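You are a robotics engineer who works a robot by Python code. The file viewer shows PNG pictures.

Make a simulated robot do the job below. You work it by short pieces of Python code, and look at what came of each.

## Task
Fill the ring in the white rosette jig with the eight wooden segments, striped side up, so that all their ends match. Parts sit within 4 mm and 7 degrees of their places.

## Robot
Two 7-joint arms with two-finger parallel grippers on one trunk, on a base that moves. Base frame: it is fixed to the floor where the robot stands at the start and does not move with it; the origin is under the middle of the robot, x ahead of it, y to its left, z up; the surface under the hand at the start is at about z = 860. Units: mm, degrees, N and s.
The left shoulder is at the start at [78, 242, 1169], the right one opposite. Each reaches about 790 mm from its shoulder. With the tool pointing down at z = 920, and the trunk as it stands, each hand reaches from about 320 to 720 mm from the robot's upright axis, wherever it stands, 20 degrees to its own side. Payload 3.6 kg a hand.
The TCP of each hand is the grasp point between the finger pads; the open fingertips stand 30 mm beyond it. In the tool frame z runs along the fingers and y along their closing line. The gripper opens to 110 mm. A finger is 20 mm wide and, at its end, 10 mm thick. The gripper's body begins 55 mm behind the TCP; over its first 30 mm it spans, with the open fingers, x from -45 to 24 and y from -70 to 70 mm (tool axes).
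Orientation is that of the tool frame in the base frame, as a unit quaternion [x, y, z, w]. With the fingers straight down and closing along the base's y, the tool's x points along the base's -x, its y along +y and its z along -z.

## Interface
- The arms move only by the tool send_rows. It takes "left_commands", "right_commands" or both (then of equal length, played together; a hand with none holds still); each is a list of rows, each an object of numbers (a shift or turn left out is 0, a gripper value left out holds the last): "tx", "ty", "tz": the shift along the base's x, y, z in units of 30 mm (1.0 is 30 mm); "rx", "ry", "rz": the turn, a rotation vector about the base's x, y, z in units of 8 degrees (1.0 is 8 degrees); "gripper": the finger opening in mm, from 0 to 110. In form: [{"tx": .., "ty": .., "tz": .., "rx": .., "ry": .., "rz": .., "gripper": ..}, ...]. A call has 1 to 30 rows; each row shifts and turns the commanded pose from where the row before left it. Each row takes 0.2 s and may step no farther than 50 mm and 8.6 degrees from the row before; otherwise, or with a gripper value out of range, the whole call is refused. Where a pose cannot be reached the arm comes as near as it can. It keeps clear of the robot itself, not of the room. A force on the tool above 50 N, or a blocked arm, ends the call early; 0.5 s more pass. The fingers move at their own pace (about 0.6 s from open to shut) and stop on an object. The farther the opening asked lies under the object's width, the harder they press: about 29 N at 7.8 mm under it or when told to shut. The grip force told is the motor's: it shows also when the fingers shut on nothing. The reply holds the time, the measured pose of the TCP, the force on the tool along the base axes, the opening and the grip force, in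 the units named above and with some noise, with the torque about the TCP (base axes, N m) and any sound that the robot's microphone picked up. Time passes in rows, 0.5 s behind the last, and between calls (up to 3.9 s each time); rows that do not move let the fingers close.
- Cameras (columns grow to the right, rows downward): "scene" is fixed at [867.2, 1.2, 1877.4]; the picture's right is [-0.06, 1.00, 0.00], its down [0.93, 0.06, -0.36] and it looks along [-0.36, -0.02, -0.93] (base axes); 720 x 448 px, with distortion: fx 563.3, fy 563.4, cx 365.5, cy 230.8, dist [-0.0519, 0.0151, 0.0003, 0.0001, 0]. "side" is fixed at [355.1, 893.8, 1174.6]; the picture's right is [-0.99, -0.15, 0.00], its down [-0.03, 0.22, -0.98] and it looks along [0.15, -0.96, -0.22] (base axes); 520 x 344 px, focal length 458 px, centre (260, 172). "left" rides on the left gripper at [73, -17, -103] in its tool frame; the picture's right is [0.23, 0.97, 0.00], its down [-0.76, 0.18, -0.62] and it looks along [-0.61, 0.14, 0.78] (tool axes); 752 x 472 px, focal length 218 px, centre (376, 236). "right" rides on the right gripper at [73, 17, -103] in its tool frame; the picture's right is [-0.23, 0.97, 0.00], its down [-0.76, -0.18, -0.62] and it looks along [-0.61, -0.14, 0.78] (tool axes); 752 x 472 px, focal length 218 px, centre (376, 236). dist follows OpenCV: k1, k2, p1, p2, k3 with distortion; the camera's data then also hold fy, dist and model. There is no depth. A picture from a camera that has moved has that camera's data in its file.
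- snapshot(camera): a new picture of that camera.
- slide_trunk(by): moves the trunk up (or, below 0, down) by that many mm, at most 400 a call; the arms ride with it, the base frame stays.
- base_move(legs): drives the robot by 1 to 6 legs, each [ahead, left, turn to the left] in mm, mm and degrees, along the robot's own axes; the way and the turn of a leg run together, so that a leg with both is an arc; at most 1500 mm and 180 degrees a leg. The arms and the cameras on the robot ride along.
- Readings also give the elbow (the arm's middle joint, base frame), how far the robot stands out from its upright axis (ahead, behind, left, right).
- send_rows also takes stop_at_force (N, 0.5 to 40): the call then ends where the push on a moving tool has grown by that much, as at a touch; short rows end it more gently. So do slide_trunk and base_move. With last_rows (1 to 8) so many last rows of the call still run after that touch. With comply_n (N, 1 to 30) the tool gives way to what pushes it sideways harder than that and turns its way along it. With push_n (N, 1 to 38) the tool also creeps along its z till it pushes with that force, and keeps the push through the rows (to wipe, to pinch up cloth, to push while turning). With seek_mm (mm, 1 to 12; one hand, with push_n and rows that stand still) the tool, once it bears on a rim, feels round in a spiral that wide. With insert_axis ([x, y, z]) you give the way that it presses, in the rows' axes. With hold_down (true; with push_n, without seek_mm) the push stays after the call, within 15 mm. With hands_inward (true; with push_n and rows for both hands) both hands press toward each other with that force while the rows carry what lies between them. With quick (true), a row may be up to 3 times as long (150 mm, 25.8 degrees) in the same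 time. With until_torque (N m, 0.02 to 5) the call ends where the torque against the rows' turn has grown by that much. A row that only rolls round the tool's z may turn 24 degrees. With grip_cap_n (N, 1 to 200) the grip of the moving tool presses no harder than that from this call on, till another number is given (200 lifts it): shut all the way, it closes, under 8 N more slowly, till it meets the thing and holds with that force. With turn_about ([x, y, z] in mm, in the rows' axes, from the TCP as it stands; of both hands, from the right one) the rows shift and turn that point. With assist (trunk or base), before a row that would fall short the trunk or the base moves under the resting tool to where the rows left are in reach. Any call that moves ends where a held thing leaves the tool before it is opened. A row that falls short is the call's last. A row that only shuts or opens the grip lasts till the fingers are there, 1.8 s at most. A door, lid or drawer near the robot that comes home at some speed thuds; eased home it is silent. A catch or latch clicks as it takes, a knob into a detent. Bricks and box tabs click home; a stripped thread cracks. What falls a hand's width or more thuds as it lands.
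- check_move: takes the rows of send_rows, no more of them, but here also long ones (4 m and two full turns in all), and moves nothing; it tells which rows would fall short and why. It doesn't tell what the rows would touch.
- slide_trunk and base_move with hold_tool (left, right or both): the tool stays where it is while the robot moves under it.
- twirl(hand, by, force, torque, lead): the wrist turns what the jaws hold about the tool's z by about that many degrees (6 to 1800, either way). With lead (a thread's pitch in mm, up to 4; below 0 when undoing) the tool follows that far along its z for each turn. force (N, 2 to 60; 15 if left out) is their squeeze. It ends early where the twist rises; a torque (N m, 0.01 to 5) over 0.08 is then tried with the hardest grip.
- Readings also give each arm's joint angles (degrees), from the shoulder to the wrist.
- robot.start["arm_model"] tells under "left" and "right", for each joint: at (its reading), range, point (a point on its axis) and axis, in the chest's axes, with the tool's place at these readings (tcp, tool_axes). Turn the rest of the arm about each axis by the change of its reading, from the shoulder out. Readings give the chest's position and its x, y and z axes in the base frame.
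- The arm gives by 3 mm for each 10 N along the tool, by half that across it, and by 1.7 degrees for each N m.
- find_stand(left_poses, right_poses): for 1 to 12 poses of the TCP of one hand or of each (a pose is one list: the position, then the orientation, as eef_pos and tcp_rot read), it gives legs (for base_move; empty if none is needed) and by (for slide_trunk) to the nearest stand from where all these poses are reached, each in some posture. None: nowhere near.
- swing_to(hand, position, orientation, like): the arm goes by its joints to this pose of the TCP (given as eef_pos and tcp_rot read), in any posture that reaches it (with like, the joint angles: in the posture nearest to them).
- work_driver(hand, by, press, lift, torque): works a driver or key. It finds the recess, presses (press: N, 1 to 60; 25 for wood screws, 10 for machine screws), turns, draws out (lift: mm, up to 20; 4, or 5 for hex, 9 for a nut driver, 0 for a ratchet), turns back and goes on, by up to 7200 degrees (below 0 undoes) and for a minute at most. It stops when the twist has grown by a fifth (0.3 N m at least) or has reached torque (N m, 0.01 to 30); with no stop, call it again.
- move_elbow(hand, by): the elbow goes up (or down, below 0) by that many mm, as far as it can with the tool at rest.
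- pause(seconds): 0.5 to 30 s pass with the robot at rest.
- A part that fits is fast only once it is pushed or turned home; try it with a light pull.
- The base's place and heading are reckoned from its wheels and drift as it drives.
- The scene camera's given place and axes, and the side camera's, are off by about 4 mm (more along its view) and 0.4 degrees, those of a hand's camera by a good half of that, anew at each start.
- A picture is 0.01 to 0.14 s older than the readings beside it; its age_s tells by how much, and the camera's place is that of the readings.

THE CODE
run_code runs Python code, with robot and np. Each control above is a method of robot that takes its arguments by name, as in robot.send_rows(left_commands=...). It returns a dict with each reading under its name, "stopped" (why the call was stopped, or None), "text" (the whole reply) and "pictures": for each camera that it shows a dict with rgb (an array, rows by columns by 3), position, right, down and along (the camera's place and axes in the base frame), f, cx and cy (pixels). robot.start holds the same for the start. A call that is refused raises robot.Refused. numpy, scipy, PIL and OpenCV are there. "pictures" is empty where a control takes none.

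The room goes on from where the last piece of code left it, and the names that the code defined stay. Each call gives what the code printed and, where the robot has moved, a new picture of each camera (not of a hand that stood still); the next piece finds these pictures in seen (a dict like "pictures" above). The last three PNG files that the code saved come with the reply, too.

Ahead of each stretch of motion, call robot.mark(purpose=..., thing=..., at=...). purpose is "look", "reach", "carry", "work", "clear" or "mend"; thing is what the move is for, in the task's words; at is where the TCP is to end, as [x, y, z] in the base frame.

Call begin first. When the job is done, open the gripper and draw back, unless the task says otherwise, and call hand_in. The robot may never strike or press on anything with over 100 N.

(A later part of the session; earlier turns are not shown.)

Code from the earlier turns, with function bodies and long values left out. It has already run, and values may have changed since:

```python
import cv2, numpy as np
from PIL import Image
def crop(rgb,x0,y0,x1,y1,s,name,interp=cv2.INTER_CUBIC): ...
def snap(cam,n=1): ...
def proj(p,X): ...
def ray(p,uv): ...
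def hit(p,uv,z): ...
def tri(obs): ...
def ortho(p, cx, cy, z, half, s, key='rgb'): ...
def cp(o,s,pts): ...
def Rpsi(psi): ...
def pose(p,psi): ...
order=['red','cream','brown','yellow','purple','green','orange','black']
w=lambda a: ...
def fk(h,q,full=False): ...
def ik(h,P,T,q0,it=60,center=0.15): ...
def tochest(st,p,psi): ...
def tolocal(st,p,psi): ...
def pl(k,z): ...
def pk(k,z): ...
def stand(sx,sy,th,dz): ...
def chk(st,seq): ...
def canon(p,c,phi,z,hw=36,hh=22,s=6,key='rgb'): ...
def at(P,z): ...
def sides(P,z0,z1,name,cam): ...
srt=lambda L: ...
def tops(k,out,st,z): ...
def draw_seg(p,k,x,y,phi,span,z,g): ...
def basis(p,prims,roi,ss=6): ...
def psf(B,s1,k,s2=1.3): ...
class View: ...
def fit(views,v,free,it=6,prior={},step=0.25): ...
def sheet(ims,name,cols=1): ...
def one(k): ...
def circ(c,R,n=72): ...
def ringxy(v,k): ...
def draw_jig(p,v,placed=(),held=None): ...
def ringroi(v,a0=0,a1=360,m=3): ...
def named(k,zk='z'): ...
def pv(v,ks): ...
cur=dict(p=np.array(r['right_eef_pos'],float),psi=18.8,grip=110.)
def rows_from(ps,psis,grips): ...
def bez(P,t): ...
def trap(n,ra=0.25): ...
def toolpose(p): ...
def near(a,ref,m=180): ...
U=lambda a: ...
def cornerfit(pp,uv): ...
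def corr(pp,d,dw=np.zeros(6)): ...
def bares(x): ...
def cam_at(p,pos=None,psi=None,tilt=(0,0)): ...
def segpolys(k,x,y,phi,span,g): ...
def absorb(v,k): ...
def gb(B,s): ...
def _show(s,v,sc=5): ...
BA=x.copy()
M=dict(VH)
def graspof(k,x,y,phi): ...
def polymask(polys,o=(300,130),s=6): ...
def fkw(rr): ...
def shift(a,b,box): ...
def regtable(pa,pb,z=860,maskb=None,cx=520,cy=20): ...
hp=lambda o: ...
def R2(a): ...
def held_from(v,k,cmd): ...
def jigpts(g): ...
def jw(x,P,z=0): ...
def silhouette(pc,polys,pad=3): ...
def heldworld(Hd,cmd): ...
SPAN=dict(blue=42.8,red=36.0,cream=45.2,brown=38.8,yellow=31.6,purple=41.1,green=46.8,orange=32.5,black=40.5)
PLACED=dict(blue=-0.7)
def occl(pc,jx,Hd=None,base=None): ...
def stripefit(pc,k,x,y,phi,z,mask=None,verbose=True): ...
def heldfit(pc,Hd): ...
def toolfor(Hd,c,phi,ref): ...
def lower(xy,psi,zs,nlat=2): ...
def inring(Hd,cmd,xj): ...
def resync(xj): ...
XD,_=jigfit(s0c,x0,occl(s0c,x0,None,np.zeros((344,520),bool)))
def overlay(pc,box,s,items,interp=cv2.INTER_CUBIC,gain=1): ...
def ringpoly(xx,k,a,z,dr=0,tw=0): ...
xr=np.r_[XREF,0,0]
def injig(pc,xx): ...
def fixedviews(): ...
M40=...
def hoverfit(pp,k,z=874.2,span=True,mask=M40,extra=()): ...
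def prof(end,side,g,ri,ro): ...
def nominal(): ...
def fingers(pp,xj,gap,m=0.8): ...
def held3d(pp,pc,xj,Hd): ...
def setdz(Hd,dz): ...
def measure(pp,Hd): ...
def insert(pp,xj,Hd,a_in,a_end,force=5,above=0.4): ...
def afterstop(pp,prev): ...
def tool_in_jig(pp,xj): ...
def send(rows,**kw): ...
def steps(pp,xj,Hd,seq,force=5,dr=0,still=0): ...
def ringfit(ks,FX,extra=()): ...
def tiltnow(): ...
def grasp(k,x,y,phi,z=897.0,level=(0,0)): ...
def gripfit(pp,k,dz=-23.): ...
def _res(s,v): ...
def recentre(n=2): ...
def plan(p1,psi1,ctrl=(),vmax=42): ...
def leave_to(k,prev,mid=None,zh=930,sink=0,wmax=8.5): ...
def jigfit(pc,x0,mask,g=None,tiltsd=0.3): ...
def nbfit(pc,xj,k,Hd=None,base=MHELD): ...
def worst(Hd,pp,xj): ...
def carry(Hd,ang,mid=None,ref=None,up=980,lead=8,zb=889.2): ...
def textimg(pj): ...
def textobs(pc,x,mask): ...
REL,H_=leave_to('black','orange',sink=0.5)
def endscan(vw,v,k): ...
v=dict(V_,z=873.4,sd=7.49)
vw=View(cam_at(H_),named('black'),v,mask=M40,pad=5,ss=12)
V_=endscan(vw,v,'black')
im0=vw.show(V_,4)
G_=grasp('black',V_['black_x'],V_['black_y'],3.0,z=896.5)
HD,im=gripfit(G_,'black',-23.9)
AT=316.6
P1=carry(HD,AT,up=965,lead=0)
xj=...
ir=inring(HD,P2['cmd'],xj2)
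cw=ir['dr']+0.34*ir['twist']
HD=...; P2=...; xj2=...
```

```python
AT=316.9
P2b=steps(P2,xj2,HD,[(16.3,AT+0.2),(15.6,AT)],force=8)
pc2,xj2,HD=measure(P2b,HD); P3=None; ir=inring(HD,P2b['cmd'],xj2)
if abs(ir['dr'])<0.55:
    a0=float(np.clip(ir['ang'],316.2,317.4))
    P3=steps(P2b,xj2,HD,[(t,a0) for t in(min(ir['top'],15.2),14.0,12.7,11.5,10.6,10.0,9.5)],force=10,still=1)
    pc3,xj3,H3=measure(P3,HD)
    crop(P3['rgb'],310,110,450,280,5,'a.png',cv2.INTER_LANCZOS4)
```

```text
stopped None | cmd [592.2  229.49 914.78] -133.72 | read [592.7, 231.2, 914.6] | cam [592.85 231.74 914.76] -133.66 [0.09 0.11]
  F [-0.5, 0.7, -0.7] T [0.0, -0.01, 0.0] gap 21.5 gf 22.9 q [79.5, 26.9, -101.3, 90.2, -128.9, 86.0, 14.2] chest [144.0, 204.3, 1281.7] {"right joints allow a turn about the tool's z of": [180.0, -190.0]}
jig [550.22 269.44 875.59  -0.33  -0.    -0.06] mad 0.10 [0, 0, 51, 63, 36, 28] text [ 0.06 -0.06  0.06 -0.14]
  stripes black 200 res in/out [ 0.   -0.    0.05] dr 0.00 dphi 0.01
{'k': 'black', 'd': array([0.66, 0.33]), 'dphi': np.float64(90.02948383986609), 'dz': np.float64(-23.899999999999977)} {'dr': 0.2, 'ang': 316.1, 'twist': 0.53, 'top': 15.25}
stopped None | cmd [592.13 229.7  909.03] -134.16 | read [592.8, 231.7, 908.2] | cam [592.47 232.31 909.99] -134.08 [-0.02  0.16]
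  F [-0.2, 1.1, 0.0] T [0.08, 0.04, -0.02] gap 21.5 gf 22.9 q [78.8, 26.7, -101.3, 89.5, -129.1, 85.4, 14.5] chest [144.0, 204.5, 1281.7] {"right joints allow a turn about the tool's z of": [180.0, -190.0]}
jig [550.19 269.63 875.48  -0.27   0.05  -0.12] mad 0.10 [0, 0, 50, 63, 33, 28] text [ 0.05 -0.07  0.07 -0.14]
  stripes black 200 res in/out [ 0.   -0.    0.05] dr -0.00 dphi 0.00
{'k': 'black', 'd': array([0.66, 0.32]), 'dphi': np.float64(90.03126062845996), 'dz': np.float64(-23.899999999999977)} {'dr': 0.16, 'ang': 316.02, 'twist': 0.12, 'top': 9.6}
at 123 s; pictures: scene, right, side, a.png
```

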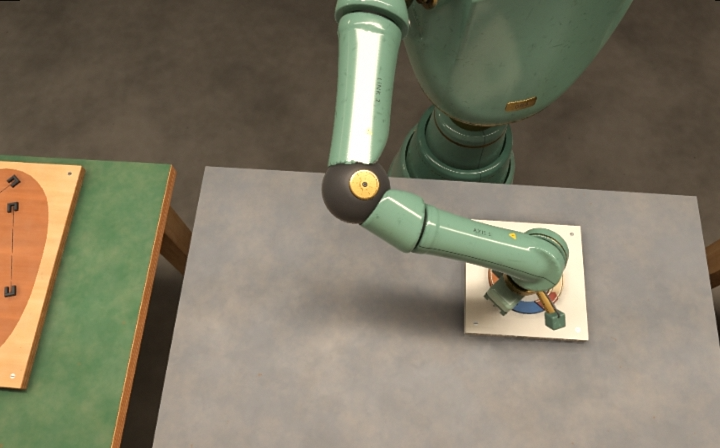

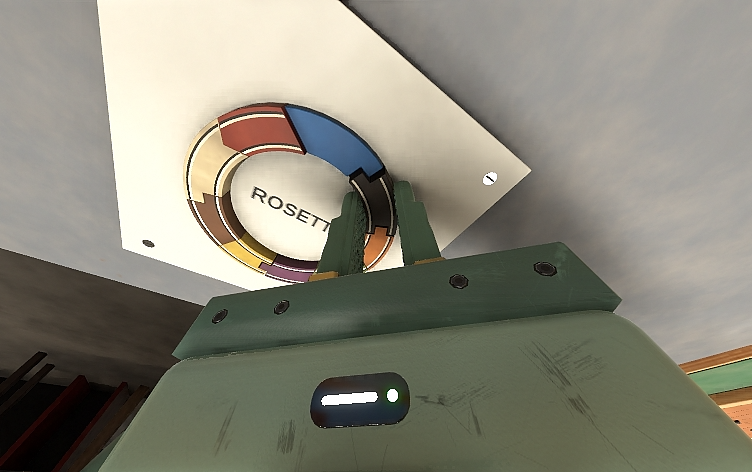

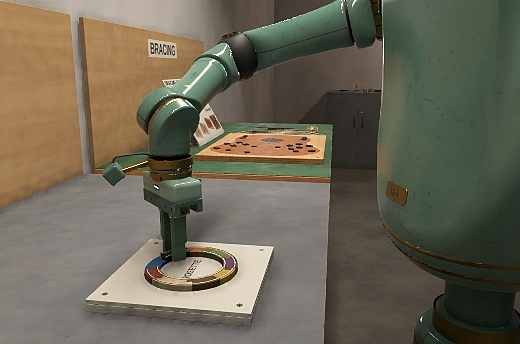

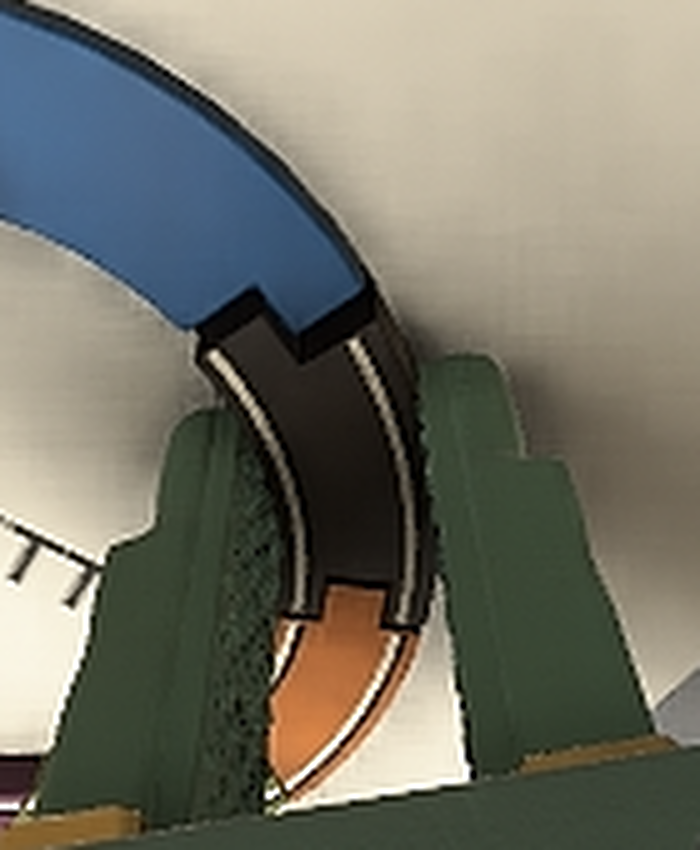

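```python
PLACED['black']=316.0; resync(xj3); p0=cur['p'].copy()
ps,psis=plan([p0[0],p0[1],1040],cur['psi'],vmax=28)
rows=[dict(gripper=40)]+rows_from(ps,psis,None)+[{}]; print(robot.check_move(right_commands=rows)['text'])
robot.mark(purpose='clear',thing='black wooden segment',at=[float(p0[0]),float(p0[1]),1040])
PF=send(rows); pcf=cam_at(PF); xf,_=jigfit(pcf,xr,occl(pcf,xr,None,M40)); pj=injig(pcf,xf)
sj=injig(corr(snap('side',8),BA[6:12]),XD)
o=ringfit(order,{'side':sj},extra=[(pj,M40)]); g_,nom=nominal(); print('gap',g_)
for k in order: print('%-7s along %.1f mm  radial %.1f  height %.1f  turn %.1f deg'%(k,np.radians(o[k][0]-nom[k])*58,o[k][2],o[k][1],o[k][0]-nom[k]+o[k][3]))
Image.fromarray(ortho(pj,0,0,9.2,85,5)).save('a.png'); crop(sj['rgb'],125,230,260,310,8,'b.png',cv2.INTER_LANCZOS4)
```

```text
every row is in reach
stopped None | cmd [ 592.64  229.41 1040.  ] -134.09 | read [592.5, 232.4, 1042.1] | cam [ 593.98  234.85 1041.51] -134.06 [0.19 0.22]
  F [0.5, -0.5, 0.3] T [0.01, 0.0, 0.03] gap 40.6 gf 0.1 q [93.7, 30.2, -97.7, 98.9, -121.9, 98.6, 11.5] chest [144.1, 204.3, 1281.7] {"right joints allow a turn about the tool's z of": [180.0, -190.0]}
jig [550.35 269.37 873.5   -0.19  -0.09  -0.06] mad 0.10 [0, 0, 63, 71, 52, 70] text [ 0.01  0.02  0.02 -0.02  0.05 -0.03  0.08 -0.05]
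{'red_phi': 40.13, 'red_dz': -0.09, 'red_dr': -0.07, 'red_dphi': -0.33, 'rms': 6.24}
{'cream_phi': 81.88, 'cream_dz': -0.15, 'cream_dr': 0.23, 'cream_dphi': -0.18, 'rms': 6.63}
{'brown_phi': 123.4, 'brown_dz': -0.04, 'brown_dr': 0.16, 'brown_dphi': 0.18, 'rms': 6.82}
{'yellow_phi': 157.45, 'yellow_dz': -0.28, 'yellow_dr': 0.08, 'yellow_dphi': 0.93, 'rms': 5.98}
{'purple_phi': 194.2, 'purple_dz': -0.1, 'purple_dr': 0.06, 'purple_dphi': 0.28, 'rms': 5.68}
{'green_phi': 237.91, 'green_dz': -0.18, 'green_dr': -0.34, 'green_dphi': 0.3, 'rms': 6.25}
{'orange_phi': 278.12, 'orange_dz': -0.26, 'orange_dr': 0.19, 'orange_dphi': 0.51, 'rms': 6.2}
{'black_phi': 315.44, 'black_dz': -0.26, 'black_dr': -0.06, 'black_dphi': 0.82, 'rms': 5.86}
gap 0.97
red     along -0.3 mm  radial -0.1  height -0.1  turn -0.6 deg
cream   along -0.1 mm  radial 0.2  height -0.1  turn -0.2 deg
brown   along -0.7 mm  radial 0.2  height -0.0  turn -0.5 deg
yellow  along -1.5 mm  radial 0.1  height -0.3  turn -0.5 deg
purple  along -1.2 mm  radial 0.1  height -0.1  turn -0.9 deg
green   along -1.8 mm  radial -0.3  height -0.2  turn -1.5 deg
orange  along -2.1 mm  radial 0.2  height -0.3  turn -1.5 deg
black   along -1.9 mm  radial -0.1  height -0.3  turn -1.1 deg
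at 125 s; pictures: scene, right, side, a.png, b.png
```

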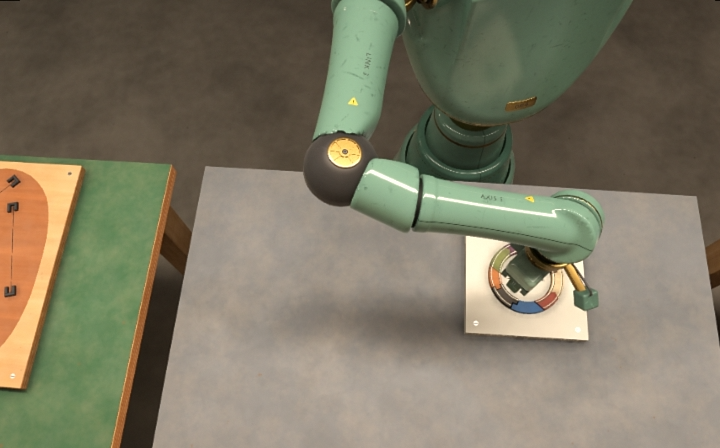

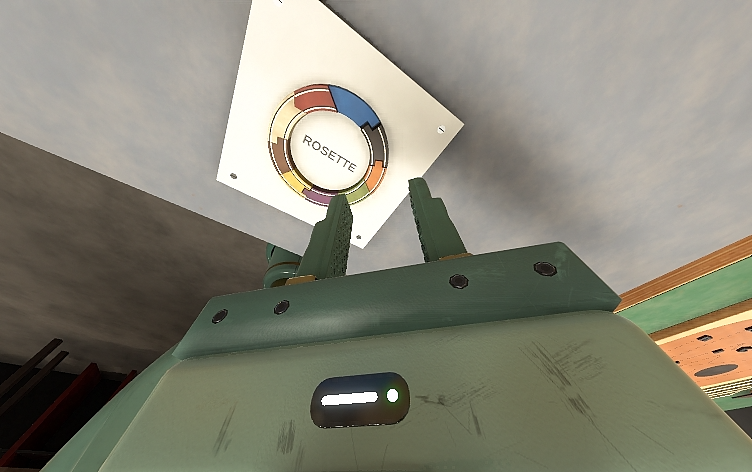

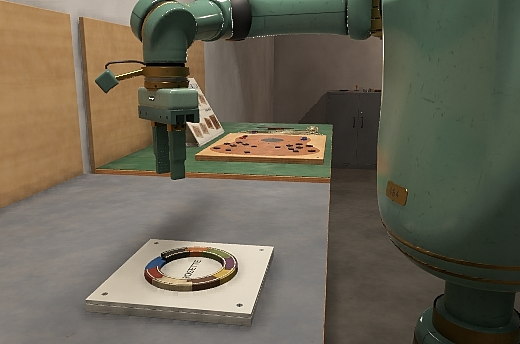

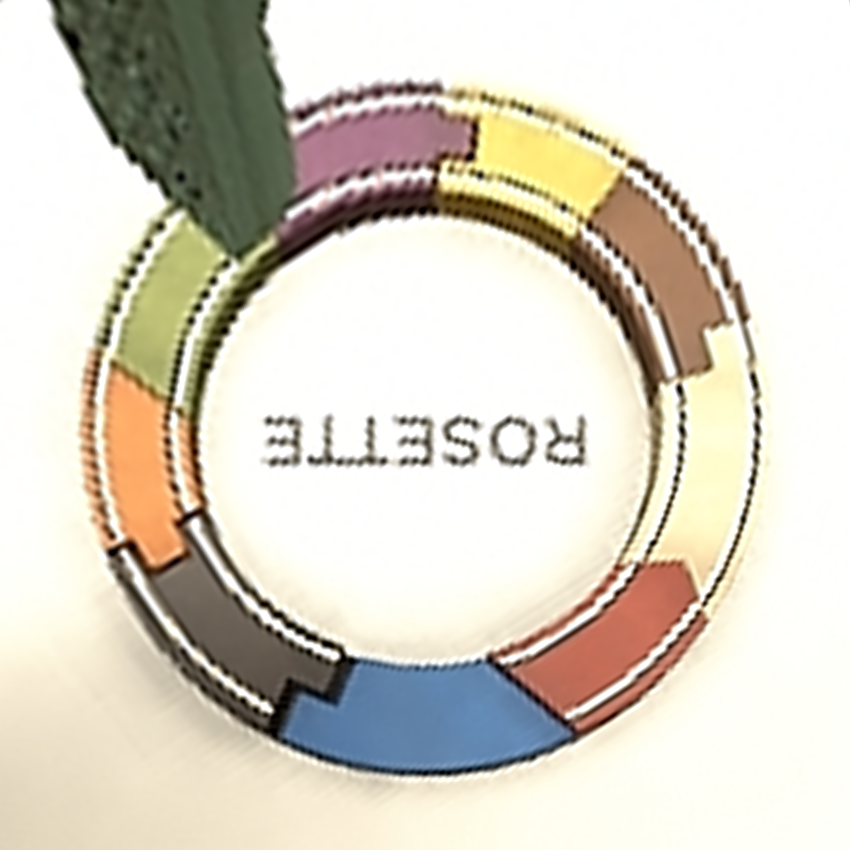

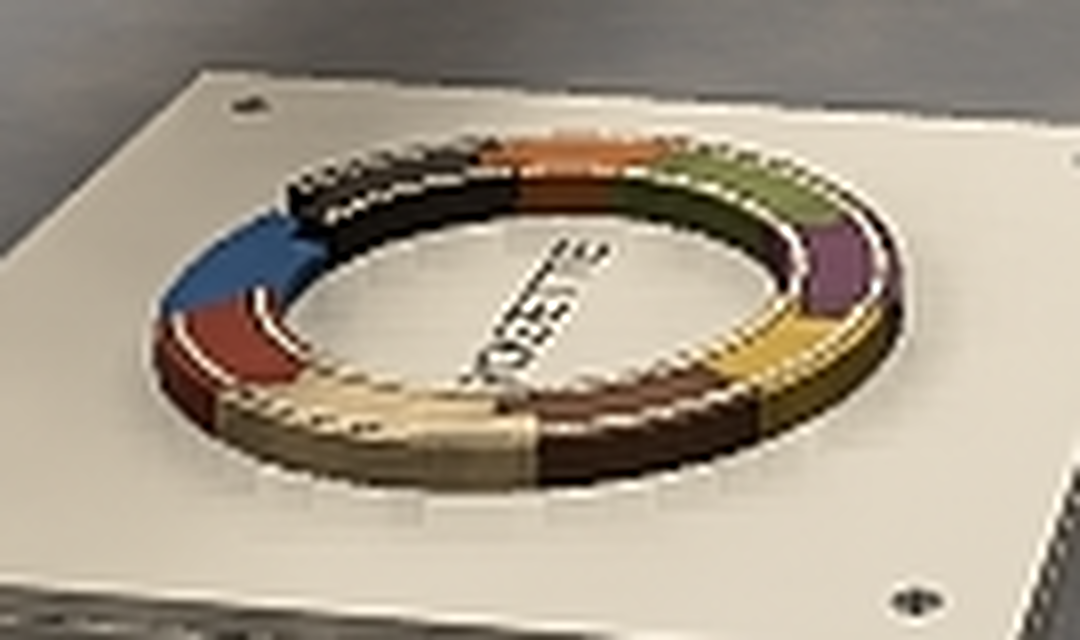

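Request:
hand_in()

```text
Handed in.
```

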